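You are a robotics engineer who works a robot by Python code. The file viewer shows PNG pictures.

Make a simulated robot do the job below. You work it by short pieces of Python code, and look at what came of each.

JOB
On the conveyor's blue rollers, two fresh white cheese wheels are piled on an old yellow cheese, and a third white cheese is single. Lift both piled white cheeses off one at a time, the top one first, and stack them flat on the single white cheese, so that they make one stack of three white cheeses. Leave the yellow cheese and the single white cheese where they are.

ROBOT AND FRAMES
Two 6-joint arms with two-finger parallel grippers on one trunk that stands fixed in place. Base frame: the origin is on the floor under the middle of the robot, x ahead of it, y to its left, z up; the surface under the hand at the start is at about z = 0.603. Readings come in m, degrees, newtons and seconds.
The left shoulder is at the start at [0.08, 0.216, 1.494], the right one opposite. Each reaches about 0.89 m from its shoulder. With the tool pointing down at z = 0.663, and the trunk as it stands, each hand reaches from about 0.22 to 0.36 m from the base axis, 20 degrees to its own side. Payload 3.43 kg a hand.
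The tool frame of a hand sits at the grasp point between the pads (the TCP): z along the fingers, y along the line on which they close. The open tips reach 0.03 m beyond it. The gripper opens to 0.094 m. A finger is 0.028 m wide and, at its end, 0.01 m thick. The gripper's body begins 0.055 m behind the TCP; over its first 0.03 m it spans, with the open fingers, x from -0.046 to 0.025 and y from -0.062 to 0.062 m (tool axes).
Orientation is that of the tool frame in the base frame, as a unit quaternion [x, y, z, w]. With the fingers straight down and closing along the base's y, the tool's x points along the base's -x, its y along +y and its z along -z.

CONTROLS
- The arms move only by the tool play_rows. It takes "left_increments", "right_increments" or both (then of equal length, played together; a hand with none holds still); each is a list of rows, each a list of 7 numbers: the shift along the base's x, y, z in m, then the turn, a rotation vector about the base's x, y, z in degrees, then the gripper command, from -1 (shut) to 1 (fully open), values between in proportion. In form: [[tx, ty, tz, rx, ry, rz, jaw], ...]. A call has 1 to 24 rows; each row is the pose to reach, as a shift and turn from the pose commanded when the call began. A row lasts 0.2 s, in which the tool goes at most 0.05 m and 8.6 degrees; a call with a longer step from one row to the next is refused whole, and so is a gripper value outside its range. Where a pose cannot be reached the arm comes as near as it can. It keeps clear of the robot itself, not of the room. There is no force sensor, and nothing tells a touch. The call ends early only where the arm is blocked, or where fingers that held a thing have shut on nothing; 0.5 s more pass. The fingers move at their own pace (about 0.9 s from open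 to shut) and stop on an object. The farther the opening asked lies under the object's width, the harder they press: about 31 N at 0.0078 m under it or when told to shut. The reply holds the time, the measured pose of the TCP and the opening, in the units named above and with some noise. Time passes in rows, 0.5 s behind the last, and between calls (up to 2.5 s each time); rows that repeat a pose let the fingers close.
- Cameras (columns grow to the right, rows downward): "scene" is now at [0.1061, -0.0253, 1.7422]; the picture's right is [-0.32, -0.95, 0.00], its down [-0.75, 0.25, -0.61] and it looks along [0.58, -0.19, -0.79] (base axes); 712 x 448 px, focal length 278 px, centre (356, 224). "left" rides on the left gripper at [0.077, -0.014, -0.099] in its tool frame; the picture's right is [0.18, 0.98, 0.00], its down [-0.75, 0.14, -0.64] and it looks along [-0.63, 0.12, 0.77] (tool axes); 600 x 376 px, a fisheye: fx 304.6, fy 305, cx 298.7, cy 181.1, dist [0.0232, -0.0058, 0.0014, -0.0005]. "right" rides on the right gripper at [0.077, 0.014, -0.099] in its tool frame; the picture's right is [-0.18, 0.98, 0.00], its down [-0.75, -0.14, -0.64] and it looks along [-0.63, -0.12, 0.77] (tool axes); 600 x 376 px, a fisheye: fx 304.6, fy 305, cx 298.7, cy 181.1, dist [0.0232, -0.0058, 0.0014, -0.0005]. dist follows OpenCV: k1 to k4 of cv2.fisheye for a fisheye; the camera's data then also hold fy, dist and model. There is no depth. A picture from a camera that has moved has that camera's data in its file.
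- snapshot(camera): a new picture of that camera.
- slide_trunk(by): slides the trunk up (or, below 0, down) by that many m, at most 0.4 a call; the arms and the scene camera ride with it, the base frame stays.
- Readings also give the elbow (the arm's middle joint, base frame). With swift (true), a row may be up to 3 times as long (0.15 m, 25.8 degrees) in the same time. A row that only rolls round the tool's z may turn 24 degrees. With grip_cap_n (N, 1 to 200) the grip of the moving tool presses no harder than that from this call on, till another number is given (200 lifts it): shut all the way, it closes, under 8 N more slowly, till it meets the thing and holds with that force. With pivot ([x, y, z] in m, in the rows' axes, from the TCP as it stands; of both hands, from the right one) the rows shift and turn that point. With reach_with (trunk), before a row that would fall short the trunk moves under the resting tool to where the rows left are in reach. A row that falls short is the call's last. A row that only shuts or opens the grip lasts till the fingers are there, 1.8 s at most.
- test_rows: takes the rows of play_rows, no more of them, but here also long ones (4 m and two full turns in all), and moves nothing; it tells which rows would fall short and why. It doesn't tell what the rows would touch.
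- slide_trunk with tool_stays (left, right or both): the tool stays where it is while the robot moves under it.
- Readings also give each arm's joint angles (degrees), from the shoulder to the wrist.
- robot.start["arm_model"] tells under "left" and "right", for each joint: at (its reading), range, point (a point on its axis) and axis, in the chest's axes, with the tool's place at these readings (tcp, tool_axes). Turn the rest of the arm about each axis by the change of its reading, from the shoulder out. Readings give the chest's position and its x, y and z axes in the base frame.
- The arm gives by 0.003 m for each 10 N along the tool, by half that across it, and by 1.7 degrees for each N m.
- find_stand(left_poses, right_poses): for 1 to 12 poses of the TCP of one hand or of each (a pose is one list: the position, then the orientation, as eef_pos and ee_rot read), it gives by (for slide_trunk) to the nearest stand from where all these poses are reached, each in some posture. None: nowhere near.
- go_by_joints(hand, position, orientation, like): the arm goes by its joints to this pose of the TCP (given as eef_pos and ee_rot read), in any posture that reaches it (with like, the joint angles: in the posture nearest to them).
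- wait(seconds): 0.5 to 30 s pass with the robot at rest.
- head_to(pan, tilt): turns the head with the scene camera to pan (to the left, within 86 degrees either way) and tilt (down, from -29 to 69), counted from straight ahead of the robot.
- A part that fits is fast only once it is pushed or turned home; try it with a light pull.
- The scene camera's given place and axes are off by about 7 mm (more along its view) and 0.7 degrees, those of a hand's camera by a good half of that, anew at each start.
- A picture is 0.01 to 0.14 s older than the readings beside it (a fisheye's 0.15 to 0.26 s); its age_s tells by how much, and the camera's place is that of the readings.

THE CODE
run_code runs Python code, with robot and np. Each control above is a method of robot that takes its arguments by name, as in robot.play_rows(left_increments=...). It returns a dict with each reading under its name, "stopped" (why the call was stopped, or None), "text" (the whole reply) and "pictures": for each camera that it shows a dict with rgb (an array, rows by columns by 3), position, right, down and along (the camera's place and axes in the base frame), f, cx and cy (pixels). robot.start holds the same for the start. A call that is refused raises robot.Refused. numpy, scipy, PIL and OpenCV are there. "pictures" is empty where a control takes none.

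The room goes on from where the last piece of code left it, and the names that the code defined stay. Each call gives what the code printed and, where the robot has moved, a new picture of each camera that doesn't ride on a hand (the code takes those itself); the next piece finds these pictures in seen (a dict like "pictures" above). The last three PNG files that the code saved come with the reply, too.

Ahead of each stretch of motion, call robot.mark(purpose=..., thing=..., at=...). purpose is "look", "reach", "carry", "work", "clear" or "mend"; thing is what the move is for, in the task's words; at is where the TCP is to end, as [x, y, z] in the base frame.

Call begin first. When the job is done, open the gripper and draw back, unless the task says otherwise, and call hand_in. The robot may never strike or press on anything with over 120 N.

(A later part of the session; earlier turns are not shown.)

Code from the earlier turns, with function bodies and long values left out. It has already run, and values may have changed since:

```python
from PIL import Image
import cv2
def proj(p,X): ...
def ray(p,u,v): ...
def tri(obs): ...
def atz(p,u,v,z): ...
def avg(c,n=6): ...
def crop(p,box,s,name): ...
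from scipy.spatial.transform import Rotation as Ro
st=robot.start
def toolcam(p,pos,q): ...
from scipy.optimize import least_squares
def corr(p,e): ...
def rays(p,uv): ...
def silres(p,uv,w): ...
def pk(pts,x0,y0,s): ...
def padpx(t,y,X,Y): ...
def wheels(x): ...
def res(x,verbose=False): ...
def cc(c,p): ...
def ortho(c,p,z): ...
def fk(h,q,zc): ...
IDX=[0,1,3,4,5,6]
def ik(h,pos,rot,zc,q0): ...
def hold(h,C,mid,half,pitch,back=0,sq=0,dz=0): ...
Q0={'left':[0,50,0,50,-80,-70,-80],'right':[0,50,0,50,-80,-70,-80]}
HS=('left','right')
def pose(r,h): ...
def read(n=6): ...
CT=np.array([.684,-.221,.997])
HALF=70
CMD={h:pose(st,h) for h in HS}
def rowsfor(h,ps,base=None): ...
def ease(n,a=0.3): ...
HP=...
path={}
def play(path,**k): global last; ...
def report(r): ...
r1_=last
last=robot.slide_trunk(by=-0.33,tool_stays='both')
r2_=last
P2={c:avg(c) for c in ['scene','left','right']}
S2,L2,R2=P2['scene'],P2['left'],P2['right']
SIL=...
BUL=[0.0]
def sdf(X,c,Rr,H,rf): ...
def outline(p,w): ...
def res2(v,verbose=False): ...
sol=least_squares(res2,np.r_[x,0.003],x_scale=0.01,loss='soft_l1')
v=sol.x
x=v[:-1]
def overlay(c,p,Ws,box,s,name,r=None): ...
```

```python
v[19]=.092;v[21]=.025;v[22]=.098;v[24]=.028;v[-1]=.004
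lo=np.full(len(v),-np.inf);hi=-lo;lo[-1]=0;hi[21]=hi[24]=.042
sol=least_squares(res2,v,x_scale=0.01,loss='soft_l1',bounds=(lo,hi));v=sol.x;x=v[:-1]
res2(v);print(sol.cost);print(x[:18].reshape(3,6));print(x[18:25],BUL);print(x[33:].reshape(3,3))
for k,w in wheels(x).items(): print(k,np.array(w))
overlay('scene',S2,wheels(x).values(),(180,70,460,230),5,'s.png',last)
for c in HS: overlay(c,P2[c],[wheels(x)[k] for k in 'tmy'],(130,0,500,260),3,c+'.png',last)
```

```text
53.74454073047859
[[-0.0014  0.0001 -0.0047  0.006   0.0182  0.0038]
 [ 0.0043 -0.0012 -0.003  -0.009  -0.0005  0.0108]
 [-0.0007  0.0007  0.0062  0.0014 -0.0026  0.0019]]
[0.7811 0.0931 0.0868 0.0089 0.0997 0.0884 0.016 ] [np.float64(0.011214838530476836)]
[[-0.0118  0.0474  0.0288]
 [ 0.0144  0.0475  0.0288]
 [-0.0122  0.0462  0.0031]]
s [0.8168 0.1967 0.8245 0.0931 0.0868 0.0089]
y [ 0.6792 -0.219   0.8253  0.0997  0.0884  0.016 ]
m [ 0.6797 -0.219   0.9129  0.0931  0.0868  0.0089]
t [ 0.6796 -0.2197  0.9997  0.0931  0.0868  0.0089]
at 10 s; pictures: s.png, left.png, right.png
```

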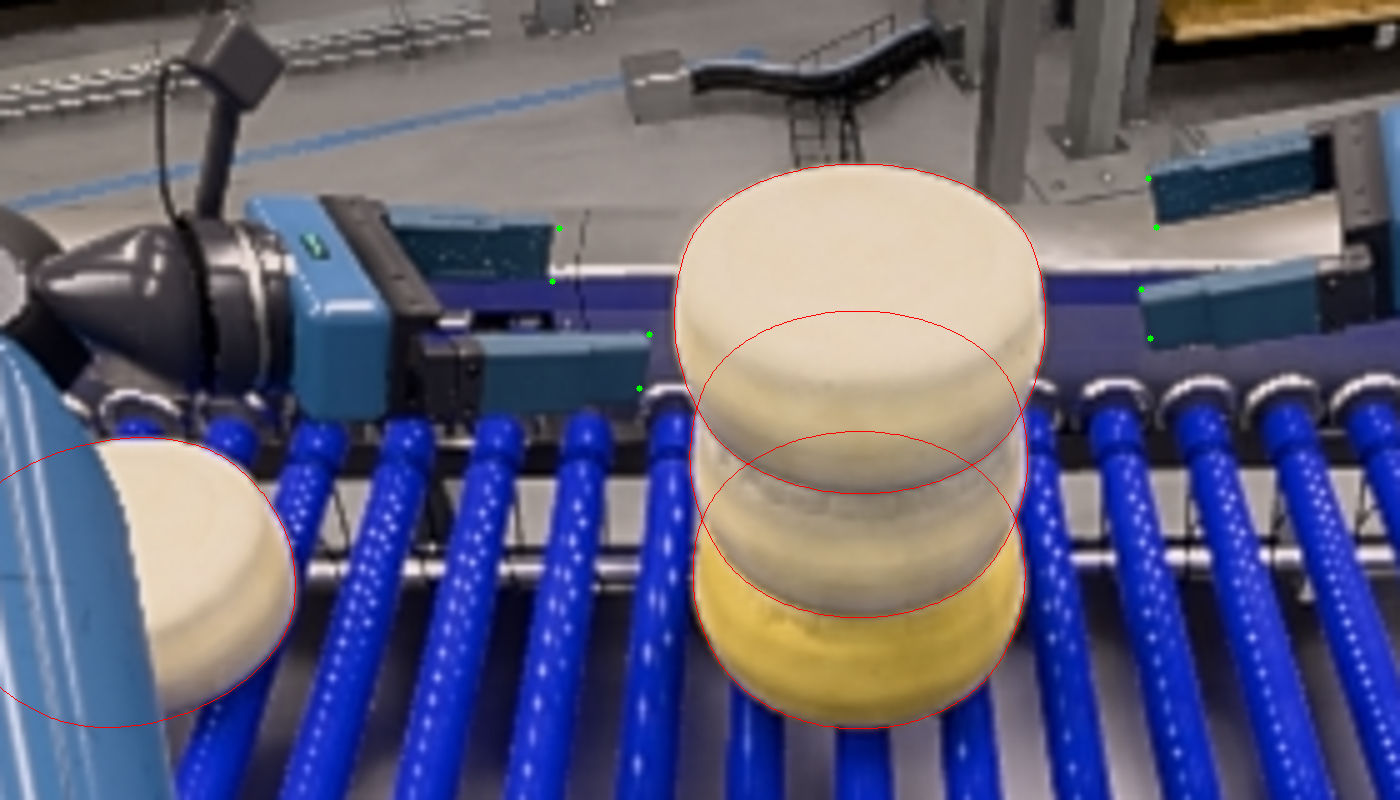

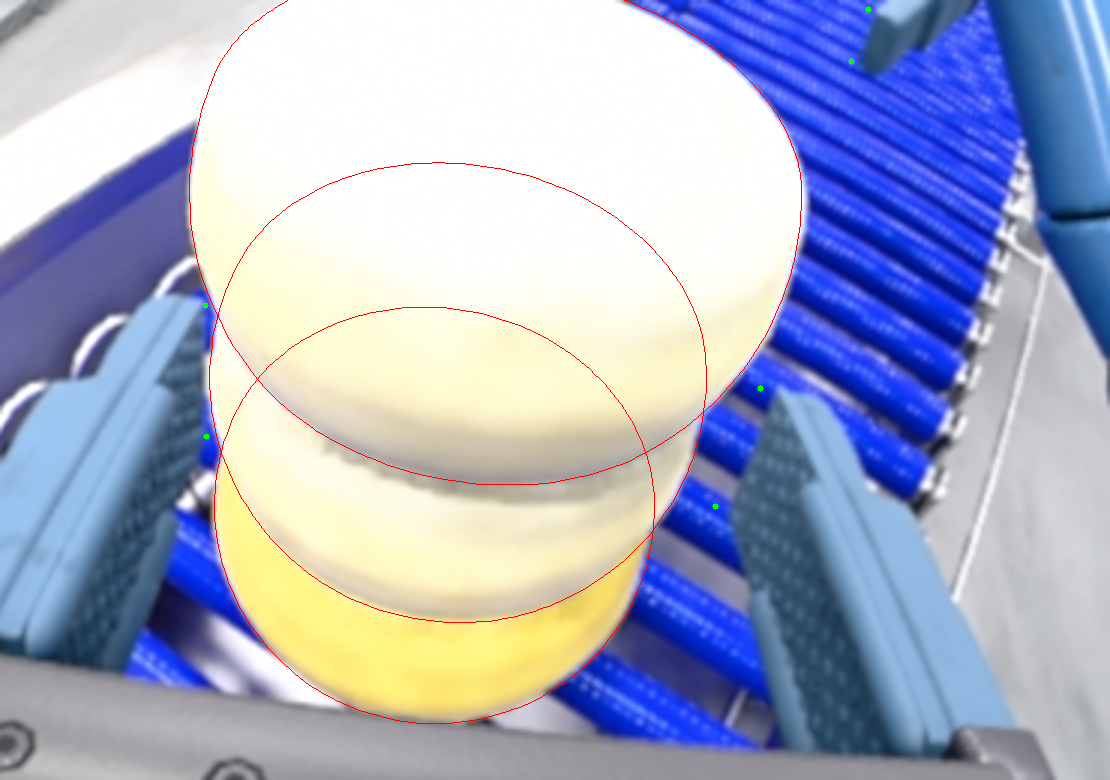

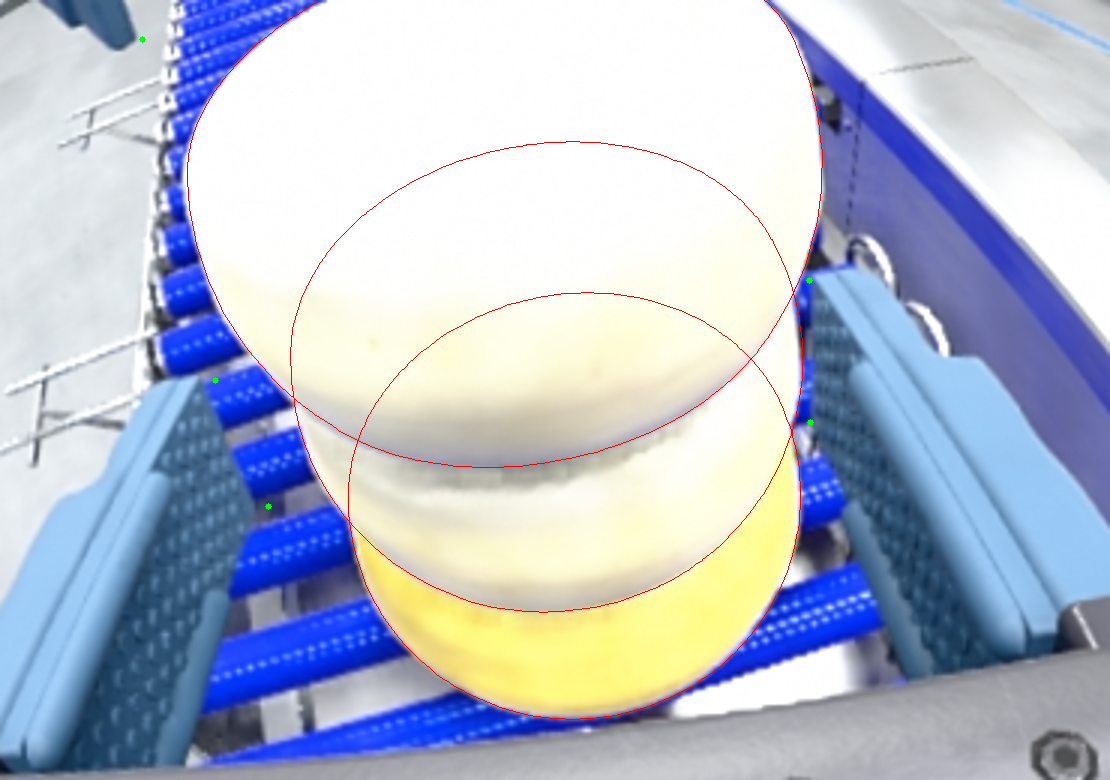

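```python
RW=0.0915;PITCH=8;HALF=70;DZ=-0.009;HW=0.0868
CT=np.array([.6797,-.2196,.9997]);CM=np.array([.6797,-.2191,.9129]);CS=np.array([.816,.1967,.8247])
for h in HS:
    CMD[h]=((pose(r1_,h)[0]+pose(r2_,h)[0])/2,CMD[h][1])
def grip(h,C,mid,k=1.0): return hold(h,C,mid,HALF,PITCH,back=-0.004*k,sq=0.008*k,dz=DZ)
path={}
for h in HS:
    ps=[]
    for s in ease(10,.35):
        sz=1-(1-s)**1.6
        ps.append(hold(h,np.array([.684,-.221,1.062])*(1-sz)+(CT+[0,0,DZ])*sz,172+2*s,HALF,18+(PITCH-18)*sz,back=.055+(0.004-.055)*s))
    for k in np.linspace(-.1,1,6): ps.append(grip(h,CT,174,k))
    path[h]=ps
robot.mark(purpose='reach',thing='top white cheese of the pile',at=path['right'][-1][0].round(4).tolist())
r=play(path)
def look(Ws=(),box=(180,70,460,230),s=5):
    global PP
    PP={c:avg(c,3) for c in ['scene','left','right']}
    overlay('scene',PP['scene'],Ws,box,s,'s.png',last)
    for c in HS: overlay(c,PP[c],Ws,(0,0,600,376),2,c+'.png')
def wh(C): return [*C,.0931,.0868,.0089]
look([wh(CT)])
```

```text
time_s: 13.8
left_eef_pos: [0.6552, -0.1129, 0.9815]
left_ee_rot: [0.594, -0.462, 0.518, 0.406]
left_opening: 0.094
left_joint angles: [-14.1, 36.1, 0.0, 81.9, 69.0, -69.6, 124.0]
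left_elbow: [0.3168, 0.1552, 0.8915]
right_eef_pos: [0.6299, -0.3176, 0.9847]
right_ee_rot: [0.643, 0.396, 0.557, -0.346]
right_opening: 0.094
right_joint angles: [31.6, 36.1, 0.0, 82.4, 85.4, -98.2, 118.0]
right_elbow: [0.2865, -0.3436, 0.893]
left joints allow a turn about the tool's z of: [290.0, -40.0]
right joints allow a turn about the tool's z of: [50.0, -290.0]
trunk travel left (down, up): [-0.495, 0.345]
chest position: [-0.0012, 0.0005, 1.1634]
chest axes: [[1.0, 0.0, 0.0001], [0.0, 1.0, 0.0004], [-0.0001, -0.0004, 1.0]]
head pan, tilt: [-18.5, 52.5]
stopped None
left dev base mm [ 2.  11.9 -1.5] tool mm [ -3.   -4.8 -10.8] rot tool [ 0.04  0.35 -0.22]
right dev base mm [ -4.2 -10.8   1.7] tool mm [  0.1   0.9 -11.7] rot tool [-0.52 -0.06  0.29]
at 14 s; pictures: scene, s.png, left.png, right.png
```

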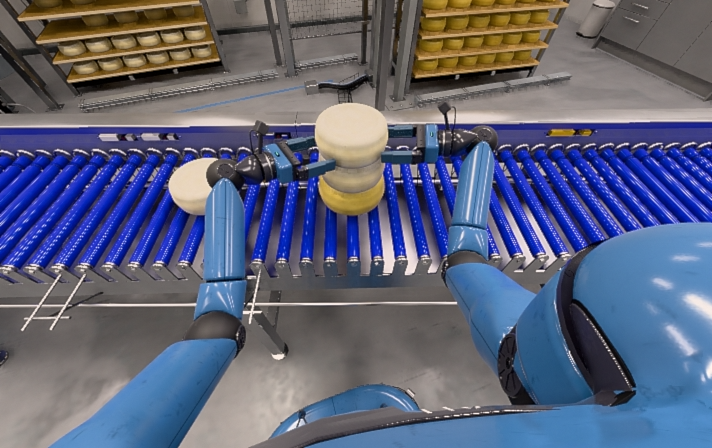

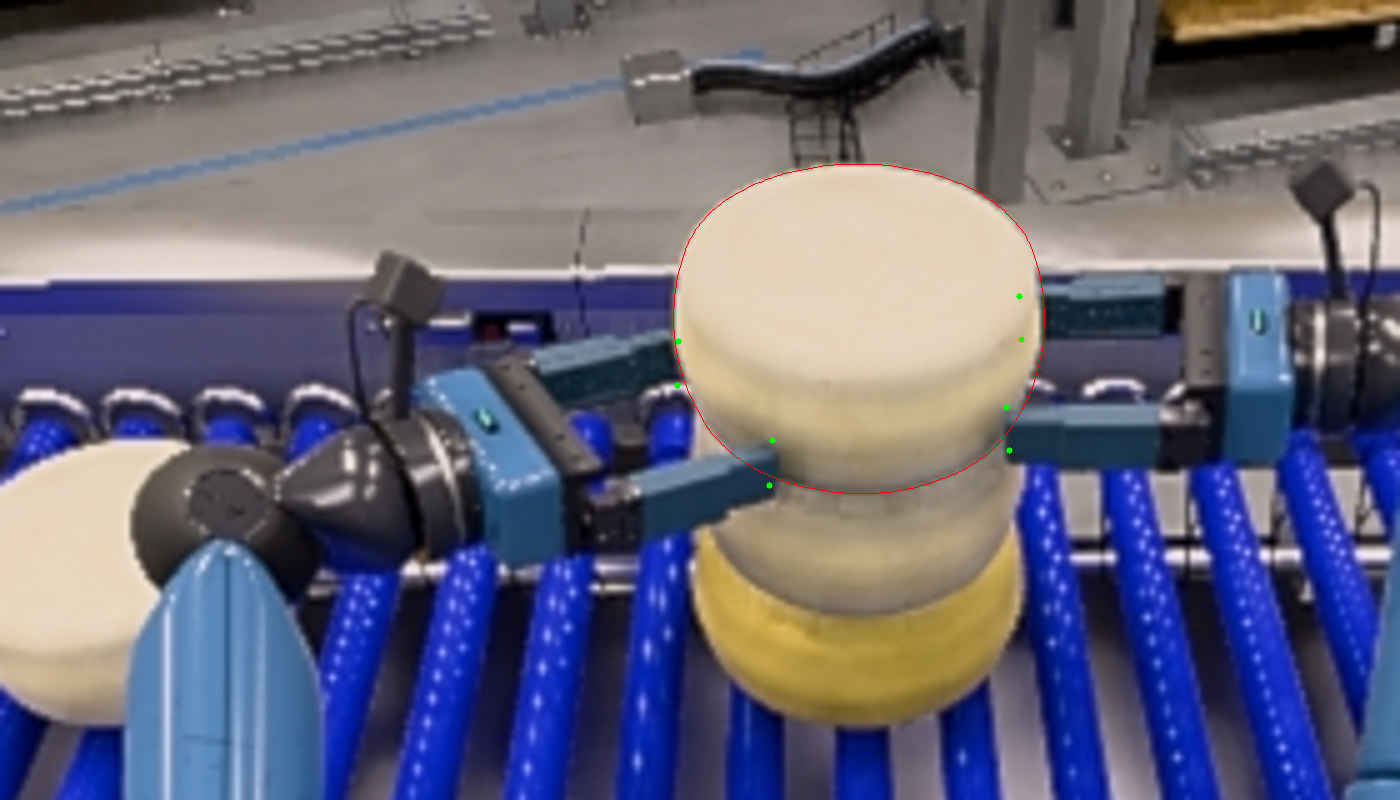

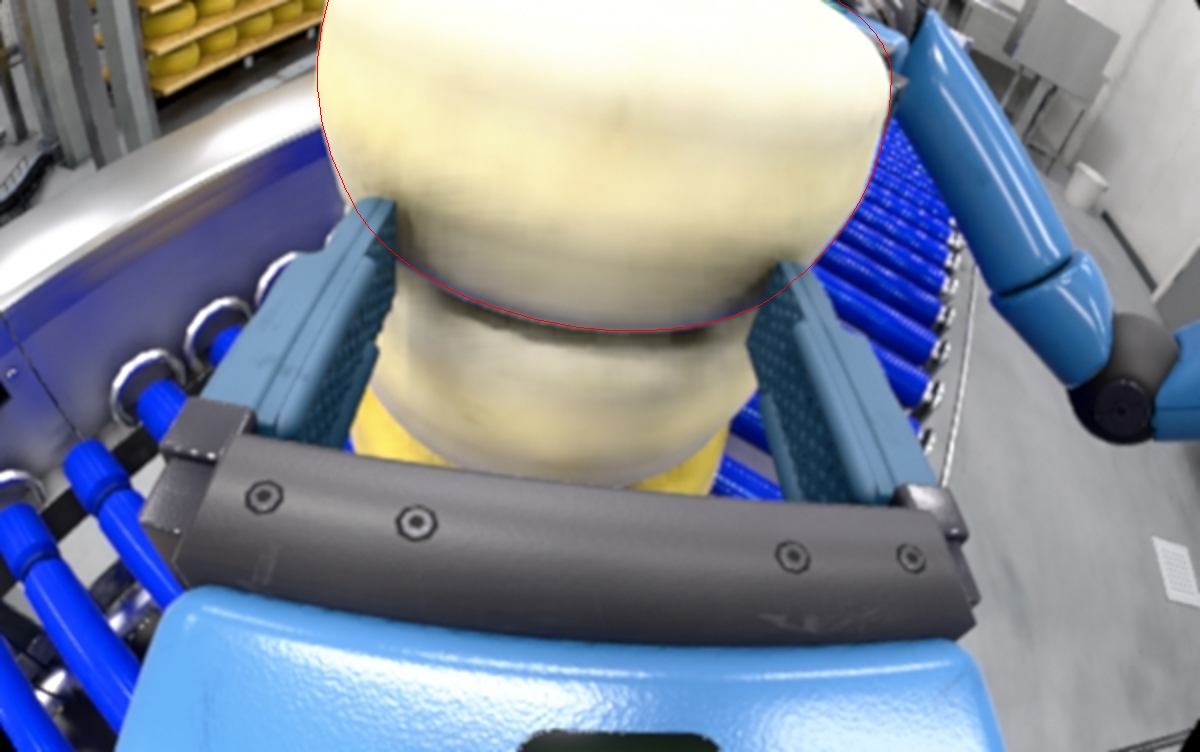

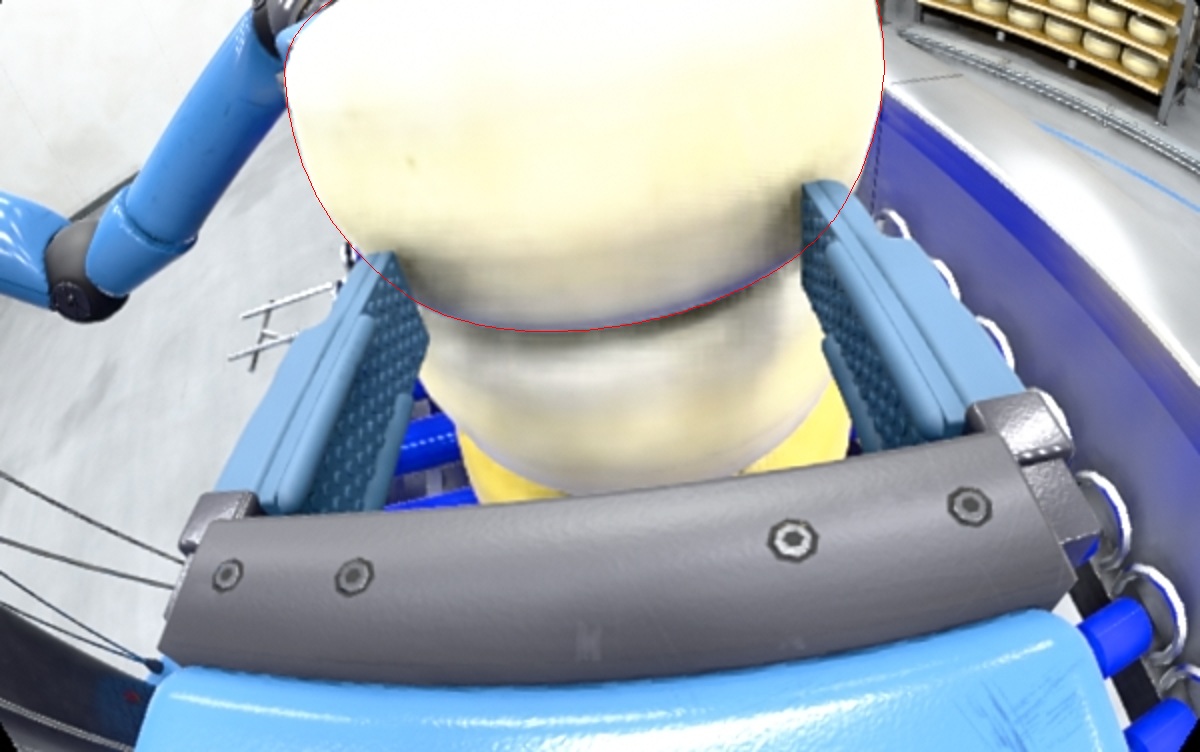

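```python
D1=CS+[0,0,HW]
robot.mark(purpose='carry',thing='top white cheese of the pile',at=grip('right',D1,184)[0].round(4).tolist())
path={h:[grip(h,CT+[0,0,.028*s],174) for s in ease(5,.4)] for h in HS}
r=play(path)
look([wh(CT+[0,0,.028])])
```

```text
time_s: 15.3
left_eef_pos: [0.6585, -0.1152, 1.0024]
left_ee_rot: [0.61, -0.454, 0.513, 0.398]
left_opening: 0.094
left_joint angles: [-14.5, 37.5, 0.0, 84.4, 65.5, -70.4, 129.5]
left_elbow: [0.3239, 0.1544, 0.8943]
right_eef_pos: [0.6366, -0.3174, 1.0054]
right_ee_rot: [0.654, 0.384, 0.554, -0.344]
right_opening: 0.094
right_joint angles: [31.4, 37.5, 0.0, 84.9, 84.8, -97.7, 123.0]
right_elbow: [0.2928, -0.3452, 0.8999]
left joints allow a turn about the tool's z of: [300.0, -40.0]
right joints allow a turn about the tool's z of: [50.0, -290.0]
trunk travel left (down, up): [-0.495, 0.345]
chest position: [0.0025, -0.0017, 1.1634]
chest axes: [[1.0, 0.0, -0.0034], [0.0, 1.0, 0.001], [0.0034, -0.001, 1.0]]
head pan, tilt: [-18.5, 52.5]
stopped None
left dev base mm [ 5.3  9.6 -8.6] tool mm [-9.6 -7.4 -6.8] rot tool [ 1.53 -1.   -1.37]
right dev base mm [  2.5 -10.6  -5.6] tool mm [-6.7  6.9 -7.6] rot tool [-1.73 -0.6   1.67]
at 15 s; pictures: scene, s.png, left.png, right.png
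```

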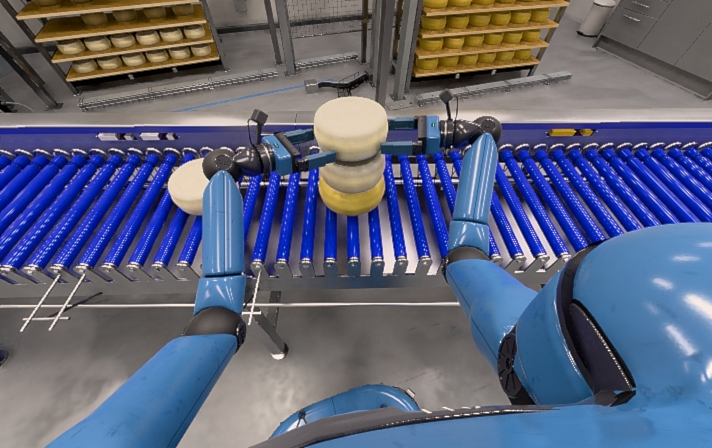

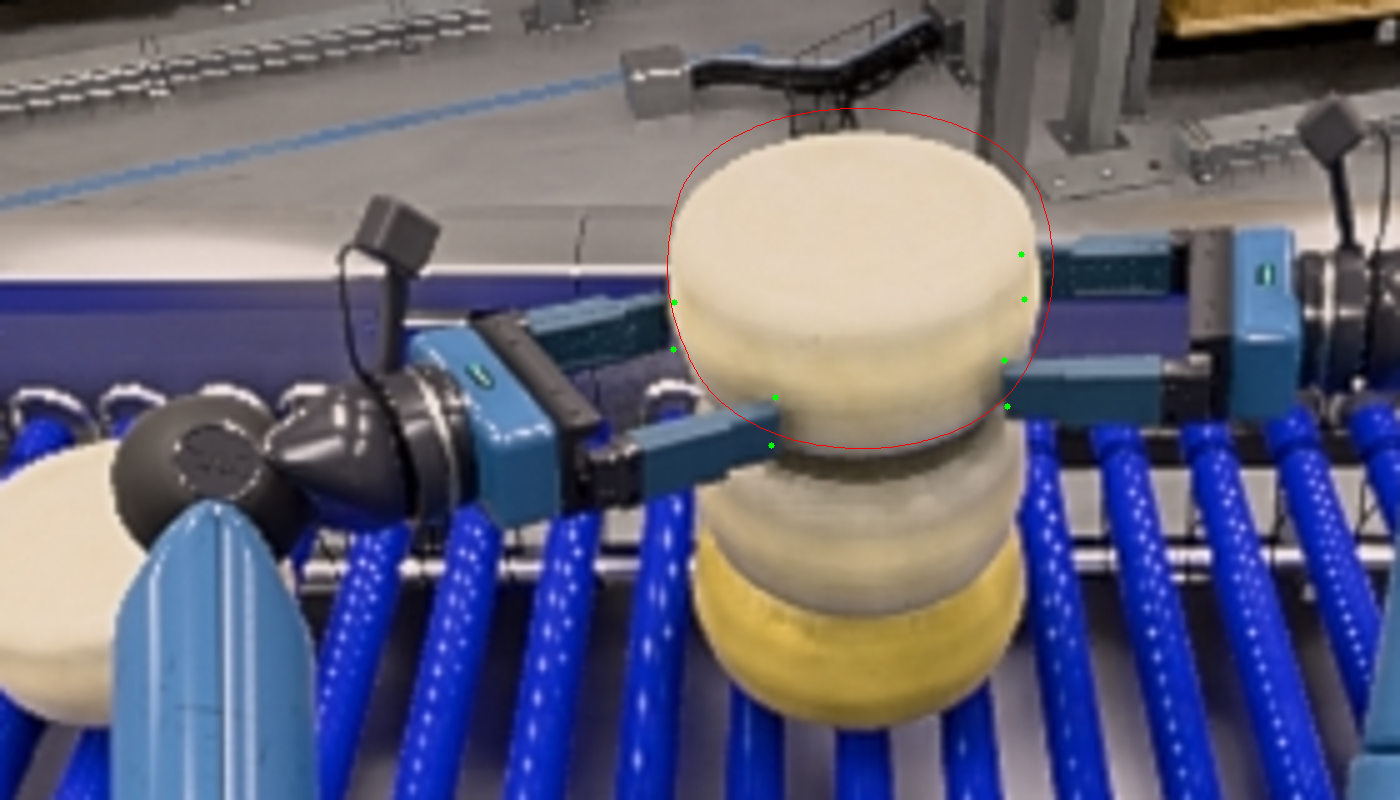

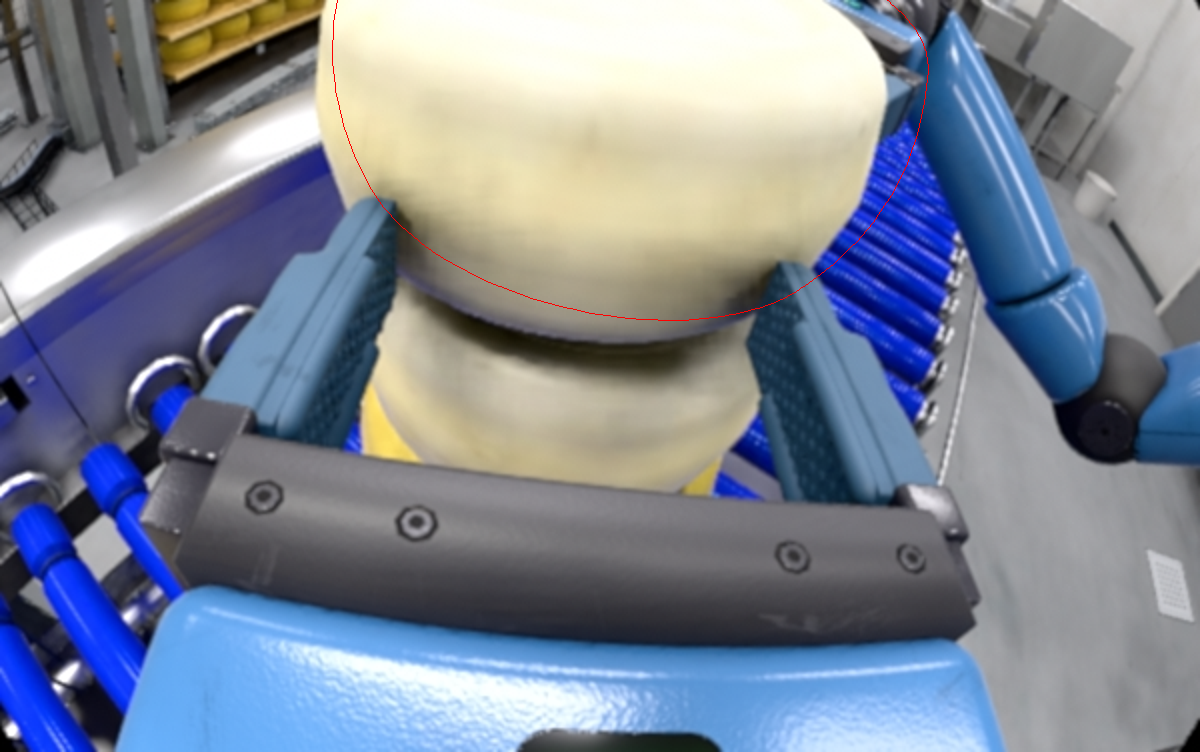

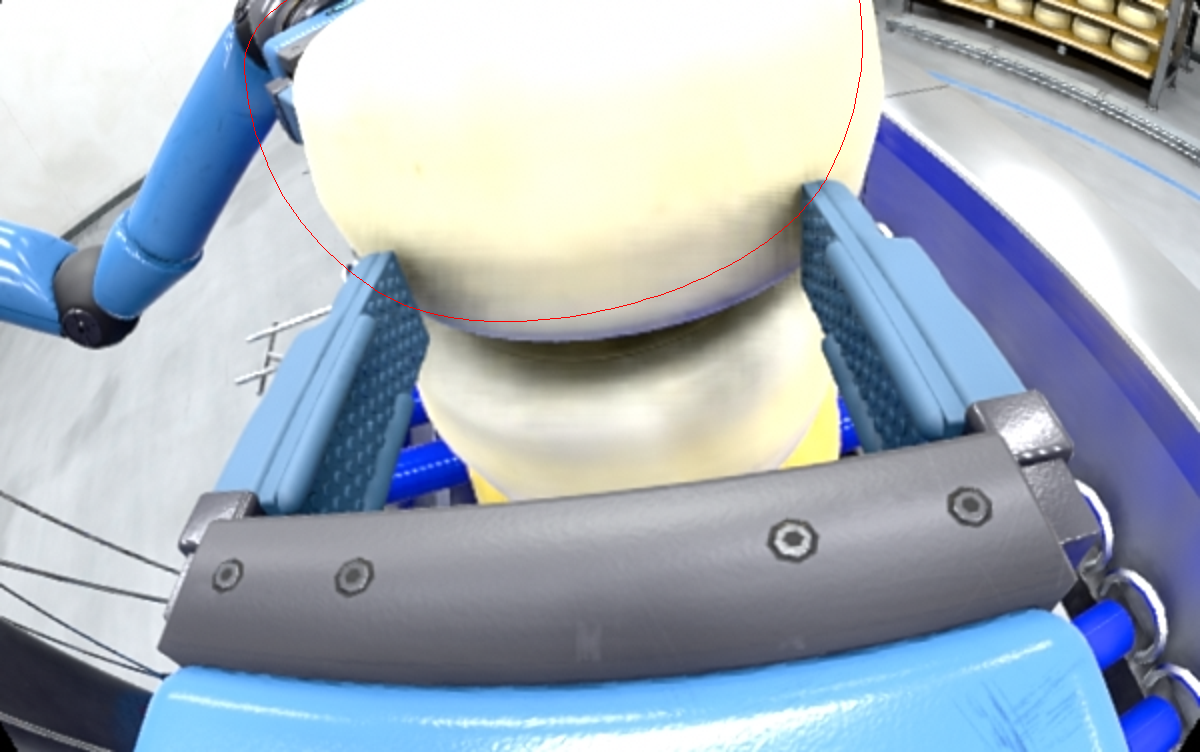

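```python
def fitpose(obs,C0,free_tilt=True):
    def f(a):
        Rw=Ro.from_rotvec([a[3],a[4],0]).inv();r=[]
        for c,p,uv in obs:
            t=dict(cc(c,p));t['position']=Rw.apply(t['position']-a[:3])
            for k in('right','down','along'): t[k]=Rw.apply(t[k])
            r.append(silres(t,uv,wh([0,0,0]))/(0.5 if c=='scene' else 1.2))
        r.append(a[3:]/(0.3 if free_tilt else 1e-4))
        return np.concatenate(r)
    s=least_squares(f,np.r_[C0,0,0],x_scale=.01,loss='soft_l1')
    print('centre',s.x[:3],'tilt',np.degrees(s.x[3:]).round(1),'rms',s.fun.std().round(2));return s.x
a=fitpose([('scene',PP['scene'],pk([(670,260),(682,205),(730,158),(790,136),(855,130),(920,138),(980,165),(1025,210),(1040,270),(1032,330),(985,410),(930,444),(860,457),(800,448),(690,365)],180,70,5)),
('left',PP['left'],pk([(324,10),(316,80),(324,145),(342,195),(430,293),(500,326),(570,342),(630,344),(700,333),(825,250),(862,195),(882,135),(887,85),(870,40),(840,10)],0,0,2)),
('right',PP['right'],pk([(345,10),(305,48),(293,95),(303,160),(325,210),(345,240),(460,328),(520,340),(580,341),(660,331),(730,311),(780,283),(868,170),(883,100),(880,30)],0,0,2))],CT+[0,0,.02])
def jdev():
  for h in HS:
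    qm=np.array(last[h+'_joint angles']);q,e=ik(h,*CMD[h],last['chest position'][2],qm);print(h,(qm-q).round(2))
jdev()
def jac(h,q,zc,pt):
    p,r,_=fk(h,q,zc);loc=r.inv().apply(pt-p);J=[]
    for i in IDX:
        d=np.array(q,float);d[i]+=.01;p2,r2=fk(h,d,zc);J.append(np.r_[p2+r2.apply(loc)-pt,(r2*r.inv()).as_rotvec()]/np.radians(.01))
    return np.array(J).T
for C,mid in[(CT+[0,0,.028],174),(np.r_[CS[:2]-[.009,0],1.02],184)]:
    for h in HS:
        q,e=ik(h,*grip(h,C,mid),1.1635,Q0[h]);print(h,q.round(0),e);print(jac(h,q,1.1635,C)[:3].round(2))
```

```text
centre [ 0.688  -0.2207  1.0132] tilt [-0.8  2.2] rms 1.29
left [ 0.79 -1.01  0.    1.02 -1.08 -0.15  1.37]
right [ 0.96 -0.46  0.    0.49 -0.77  0.31  1.24]
left [-15.  38.   0.  83.  67. -70. 128.] 2.931204303336828e-16
Traceback (most recent call last):
  File "code14", line 27, in <module>
    q,e=ik(h,*grip(h,C,mid),1.1635,Q0[h]);print(h,q.round(0),e);print(jac(h,q,1.1635,C)[:3].round(2))
                                                                      ~~~^^^^^^^^^^^^^^
  File "code14", line 23, in jac
    d=np.array(q,float);d[i]+=.01;p2,r2=fk(h,d,zc);J.append(np.r_[p2+r2.apply(loc)-pt,(r2*r.inv()).as_rotvec()]/np.radians(.01))
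                                  ^^^^^
ValueError: too many values to unpack (expected 2)
at 15 s; pictures: none, as the robot has not moved
```

```python
PA=PP
PB={c:avg(c,3) for c in ['scene','left','right']}
print(robot.snapshot(camera='left')['text'])
for c in HS:
    a,b=PA[c]['rgb'].astype(float),PB[c]['rgb'].astype(float)
    for nm,im in(('a',a),('b',b)): print(c,nm,im[164:180,295:305].mean((1,2)).round(0))
    print(PA[c]['position'],PB[c]['position'])
    Image.fromarray(np.clip(128+2*(b-a),0,255).astype(np.uint8)).resize((1200,752)).save(c+'.png')
def jac(h,q,zc,pt):
    p,r,_=fk(h,q,zc);loc=r.inv().apply(pt-p);J=[]
    for i in IDX:
        d=np.array(q,float);d[i]+=.01;p2,r2,_=fk(h,d,zc);J.append(np.r_[p2+r2.apply(loc)-pt,(r2*r.inv()).as_rotvec()]/np.radians(.01))
    return np.array(J).T
for C,mid in[(CT+[0,0,.028],174),(np.r_[CS[:2]-[.009,0],1.02],184)]:
    for h in HS:
        q,e=ik(h,*grip(h,C,mid),1.1635,Q0[h]);print(h,q.round(0),e);print(jac(h,q,1.1635,C)[:3].round(2))
```

```text
taken
left a [123. 119. 114. 108. 104.  99.  85.  58.  36.  29.  32.  36.  37.  33.  33.  35.]
left b [135. 130. 124. 118. 114. 108.  93.  64.  39.  32.  36.  41.  41.  36.  36.  39.]
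[ 0.6509 -0.0268  1.0936] [ 0.6509 -0.0268  1.0936]
right a [156. 147. 142. 142. 125.  89.  52.  39.  38.  39.  41.  44.  48.  54.  63.  60.]
right b [168. 158. 153. 154. 135.  96.  56.  42.  42.  42.  45.  48.  52.  58.  69.  65.]
[ 0.6104 -0.4021  1.0936] [ 0.6104 -0.4021  1.0936]
left [-15.  38.   0.  83.  67. -70. 128.] 2.931204303336828e-16
[[ 0.44  0.13 -0.12 -0.16  0.23  0.03]
 [ 0.6  -0.04  0.03 -0.05  0.05  0.01]
 [ 0.    0.69  0.44  0.22  0.19 -0.  ]]
right [ 30.  38.   0.  84.  86. -98. 122.] 2.2725698534629936e-16
[[-0.    0.12 -0.11 -0.14  0.23  0.03]
 [-0.6  -0.07  0.06  0.08 -0.11 -0.01]
 [-0.    0.52  0.27  0.25  0.16 -0.  ]]
left [ 23.  61.   0.  38.  82. -90.  99.] 7.881058725329535e-15
[[ 0.02  0.13  0.   -0.04  0.27  0.03]
 [ 0.73  0.06  0.   -0.03  0.12  0.01]
 [ 0.    0.66  0.33  0.3   0.05 -0.  ]]
right [-11.  61.   0.  38.  77. -65. 104.] 4.400812597777602e-16
[[ 0.41  0.14 -0.   -0.05  0.28  0.03]
 [-0.73  0.03 -0.    0.02 -0.08 -0.01]
 [ 0.    0.79  0.46  0.26  0.07 -0.  ]]
at 15 s; pictures: left.png, right.png
```

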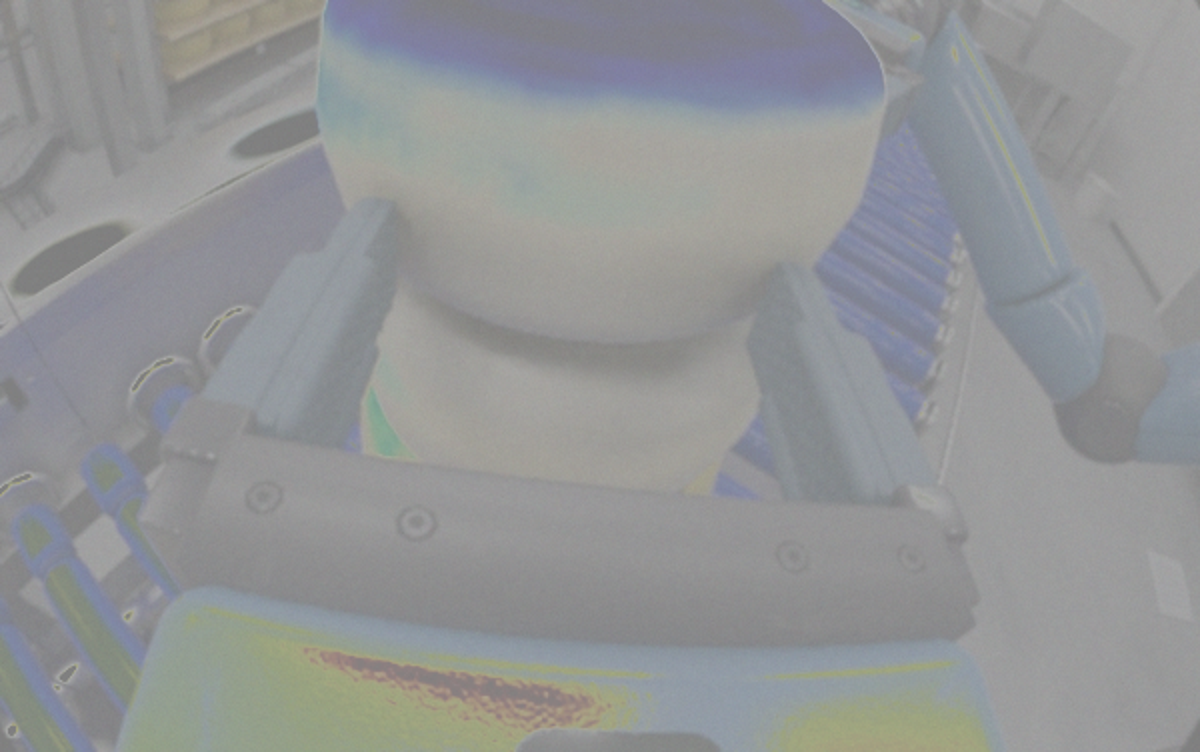

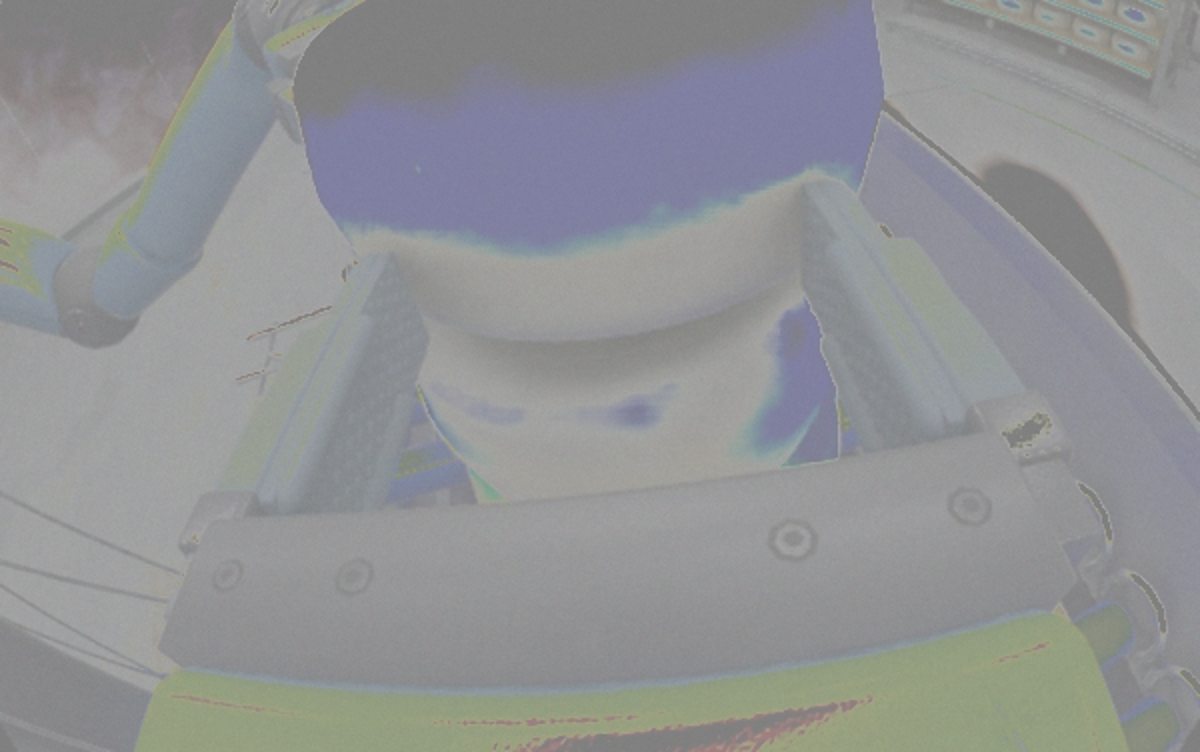

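```python
def dev2(h,qm,cmd,cp,ax,meas):
    Rc=Ro.from_matrix(np.array(ax).T);qm=np.array(qm)
    q,e=ik(h,Rc.inv().apply(cmd[0]-cp),Rc.inv()*cmd[1],0,qm)
    qn,e=ik(h,cmd[0],cmd[1],1.1635,qm)
    p,r,_=fk(h,qm,0)
    print(h,'comp',(qm-q).round(2),'nocomp',(qm-qn).round(2),'meas-fk mm',((meas-(Rc.apply(p)+cp))*1000).round(1))
for h in HS: dev2(h,r2_[h+'_joint angles'],((pose(r1_,h)[0]+pose(r2_,h)[0])/2,hold(h,CT,172,70,18)[1]),np.array(r2_['chest position']),r2_['chest axes'],pose(r2_,h)[0])
for h,qm,m in (('left',[-14.1,36.1,0,81.9,69,-69.6,124],[0.6552,-0.1129,0.9815]),('right',[31.6,36.1,0,82.4,85.4,-98.2,118],[0.6299,-0.3176,0.9847])): dev2(h,qm,grip(h,CT,174),np.array([-.0012,.0005,1.1634]),[[1,0,.0001],[0,1,.0004],[-.0001,-.0004,1]],np.array(m))
for h in HS: dev2(h,last[h+'_joint angles'],CMD[h],np.array(last['chest position']),last['chest axes'],pose(last,h)[0])
```

```text
left comp [ 0.06 -0.1   0.    0.36 -0.06  0.02  0.19] nocomp [ 0.07 -0.14  0.    0.38 -0.05  0.04  0.15] meas-fk mm [ 0.7 -0.8 -0.9]
right comp [ 0.07  0.01  0.    0.28  0.16 -0.3   0.16] nocomp [ 0.07 -0.03  0.    0.31  0.15 -0.29  0.12] meas-fk mm [ 1.  -0.5 -1.2]
left comp [ 1.22 -0.75  0.    0.93  1.01 -0.95 -0.14] nocomp [ 1.19 -0.54  0.    0.56  1.08 -0.86 -0.3 ] meas-fk mm [ 3.   0.  -0.4]
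right comp [ 1.17 -0.19  0.    0.36  0.42 -0.52  0.31] nocomp [ 1.16  0.02  0.    0.01  0.37 -0.51  0.17] meas-fk mm [ 0.8 -1.1  1.3]
left comp [ 0.69 -0.78  0.    0.21 -1.02  0.08  1.03] nocomp [ 0.79 -1.    0.    1.03 -1.08 -0.15  1.38] meas-fk mm [1.5 1.1 1.2]
right comp [ 0.99 -0.25  0.   -0.38 -0.85  0.29  0.77] nocomp [ 0.96 -0.46  0.    0.5  -0.76  0.31  1.25] meas-fk mm [2.  0.4 0.5]
at 15 s; pictures: none, as the robot has not moved
```

```python
def grip2(h,C,mid,sq,back=-0.004): return hold(h,C,mid,HALF,PITCH,back=back,sq=sq,dz=DZ)
C1=CT+[-.003,0.004,.042]
path={h:[grip2(h,(CT+[0,0,.028])*(1-s)+C1*s,174,.008+.004*min(1,2*s)) for s in ease(4,.4)] for h in HS}
r=play(path)
look([wh(C1+[.008,-.001,-.014])])
for c in HS: print(c,PP[c]['rgb'][164:180,295:305].mean((1,2)).round(0))
```

```text
time_s: 16.5
left_eef_pos: [0.6563, -0.1116, 1.0163]
left_ee_rot: [0.608, -0.456, 0.512, 0.4]
left_opening: 0.094
left_joint angles: [-14.1, 38.1, 0.0, 86.1, 65.2, -71.7, 131.4]
left_elbow: [0.3244, 0.1557, 0.9025]
right_eef_pos: [0.632, -0.3123, 1.0193]
right_ee_rot: [0.653, 0.383, 0.555, -0.345]
right_opening: 0.094
right_joint angles: [31.2, 37.6, 0.0, 87.5, 85.0, -97.5, 125.8]
right_elbow: [0.2956, -0.3442, 0.9026]
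left joints allow a turn about the tool's z of: [300.0, -40.0]
right joints allow a turn about the tool's z of: [40.0, -290.0]
trunk travel left (down, up): [-0.495, 0.345]
chest position: [0.0023, -0.0017, 1.1634]
chest axes: [[1.0, 0.0, -0.0032], [0.0, 1.0, 0.001], [0.0032, -0.001, 1.0]]
head pan, tilt: [-18.5, 52.5]
stopped None
left dev base mm [ 6.5 13.2 -8.7] tool mm [-10.2  -9.5  -9.9] rot tool [ 1.13 -0.93 -1.3 ]
right dev base mm [  0.5 -13.5  -5.7] tool mm [ -7.3   6.3 -11. ] rot tool [-1.73 -0.37  1.72]
left [134. 130. 126. 122. 118. 115. 111.  96.  71.  45.  35.  35.  35.  36.  37.  37.]
right [171. 164. 156. 152. 154. 149. 111.  83.  72.  71.  70.  70.  71.  71.  72.  74.]
at 16 s; pictures: scene, s.png, left.png, right.png
```

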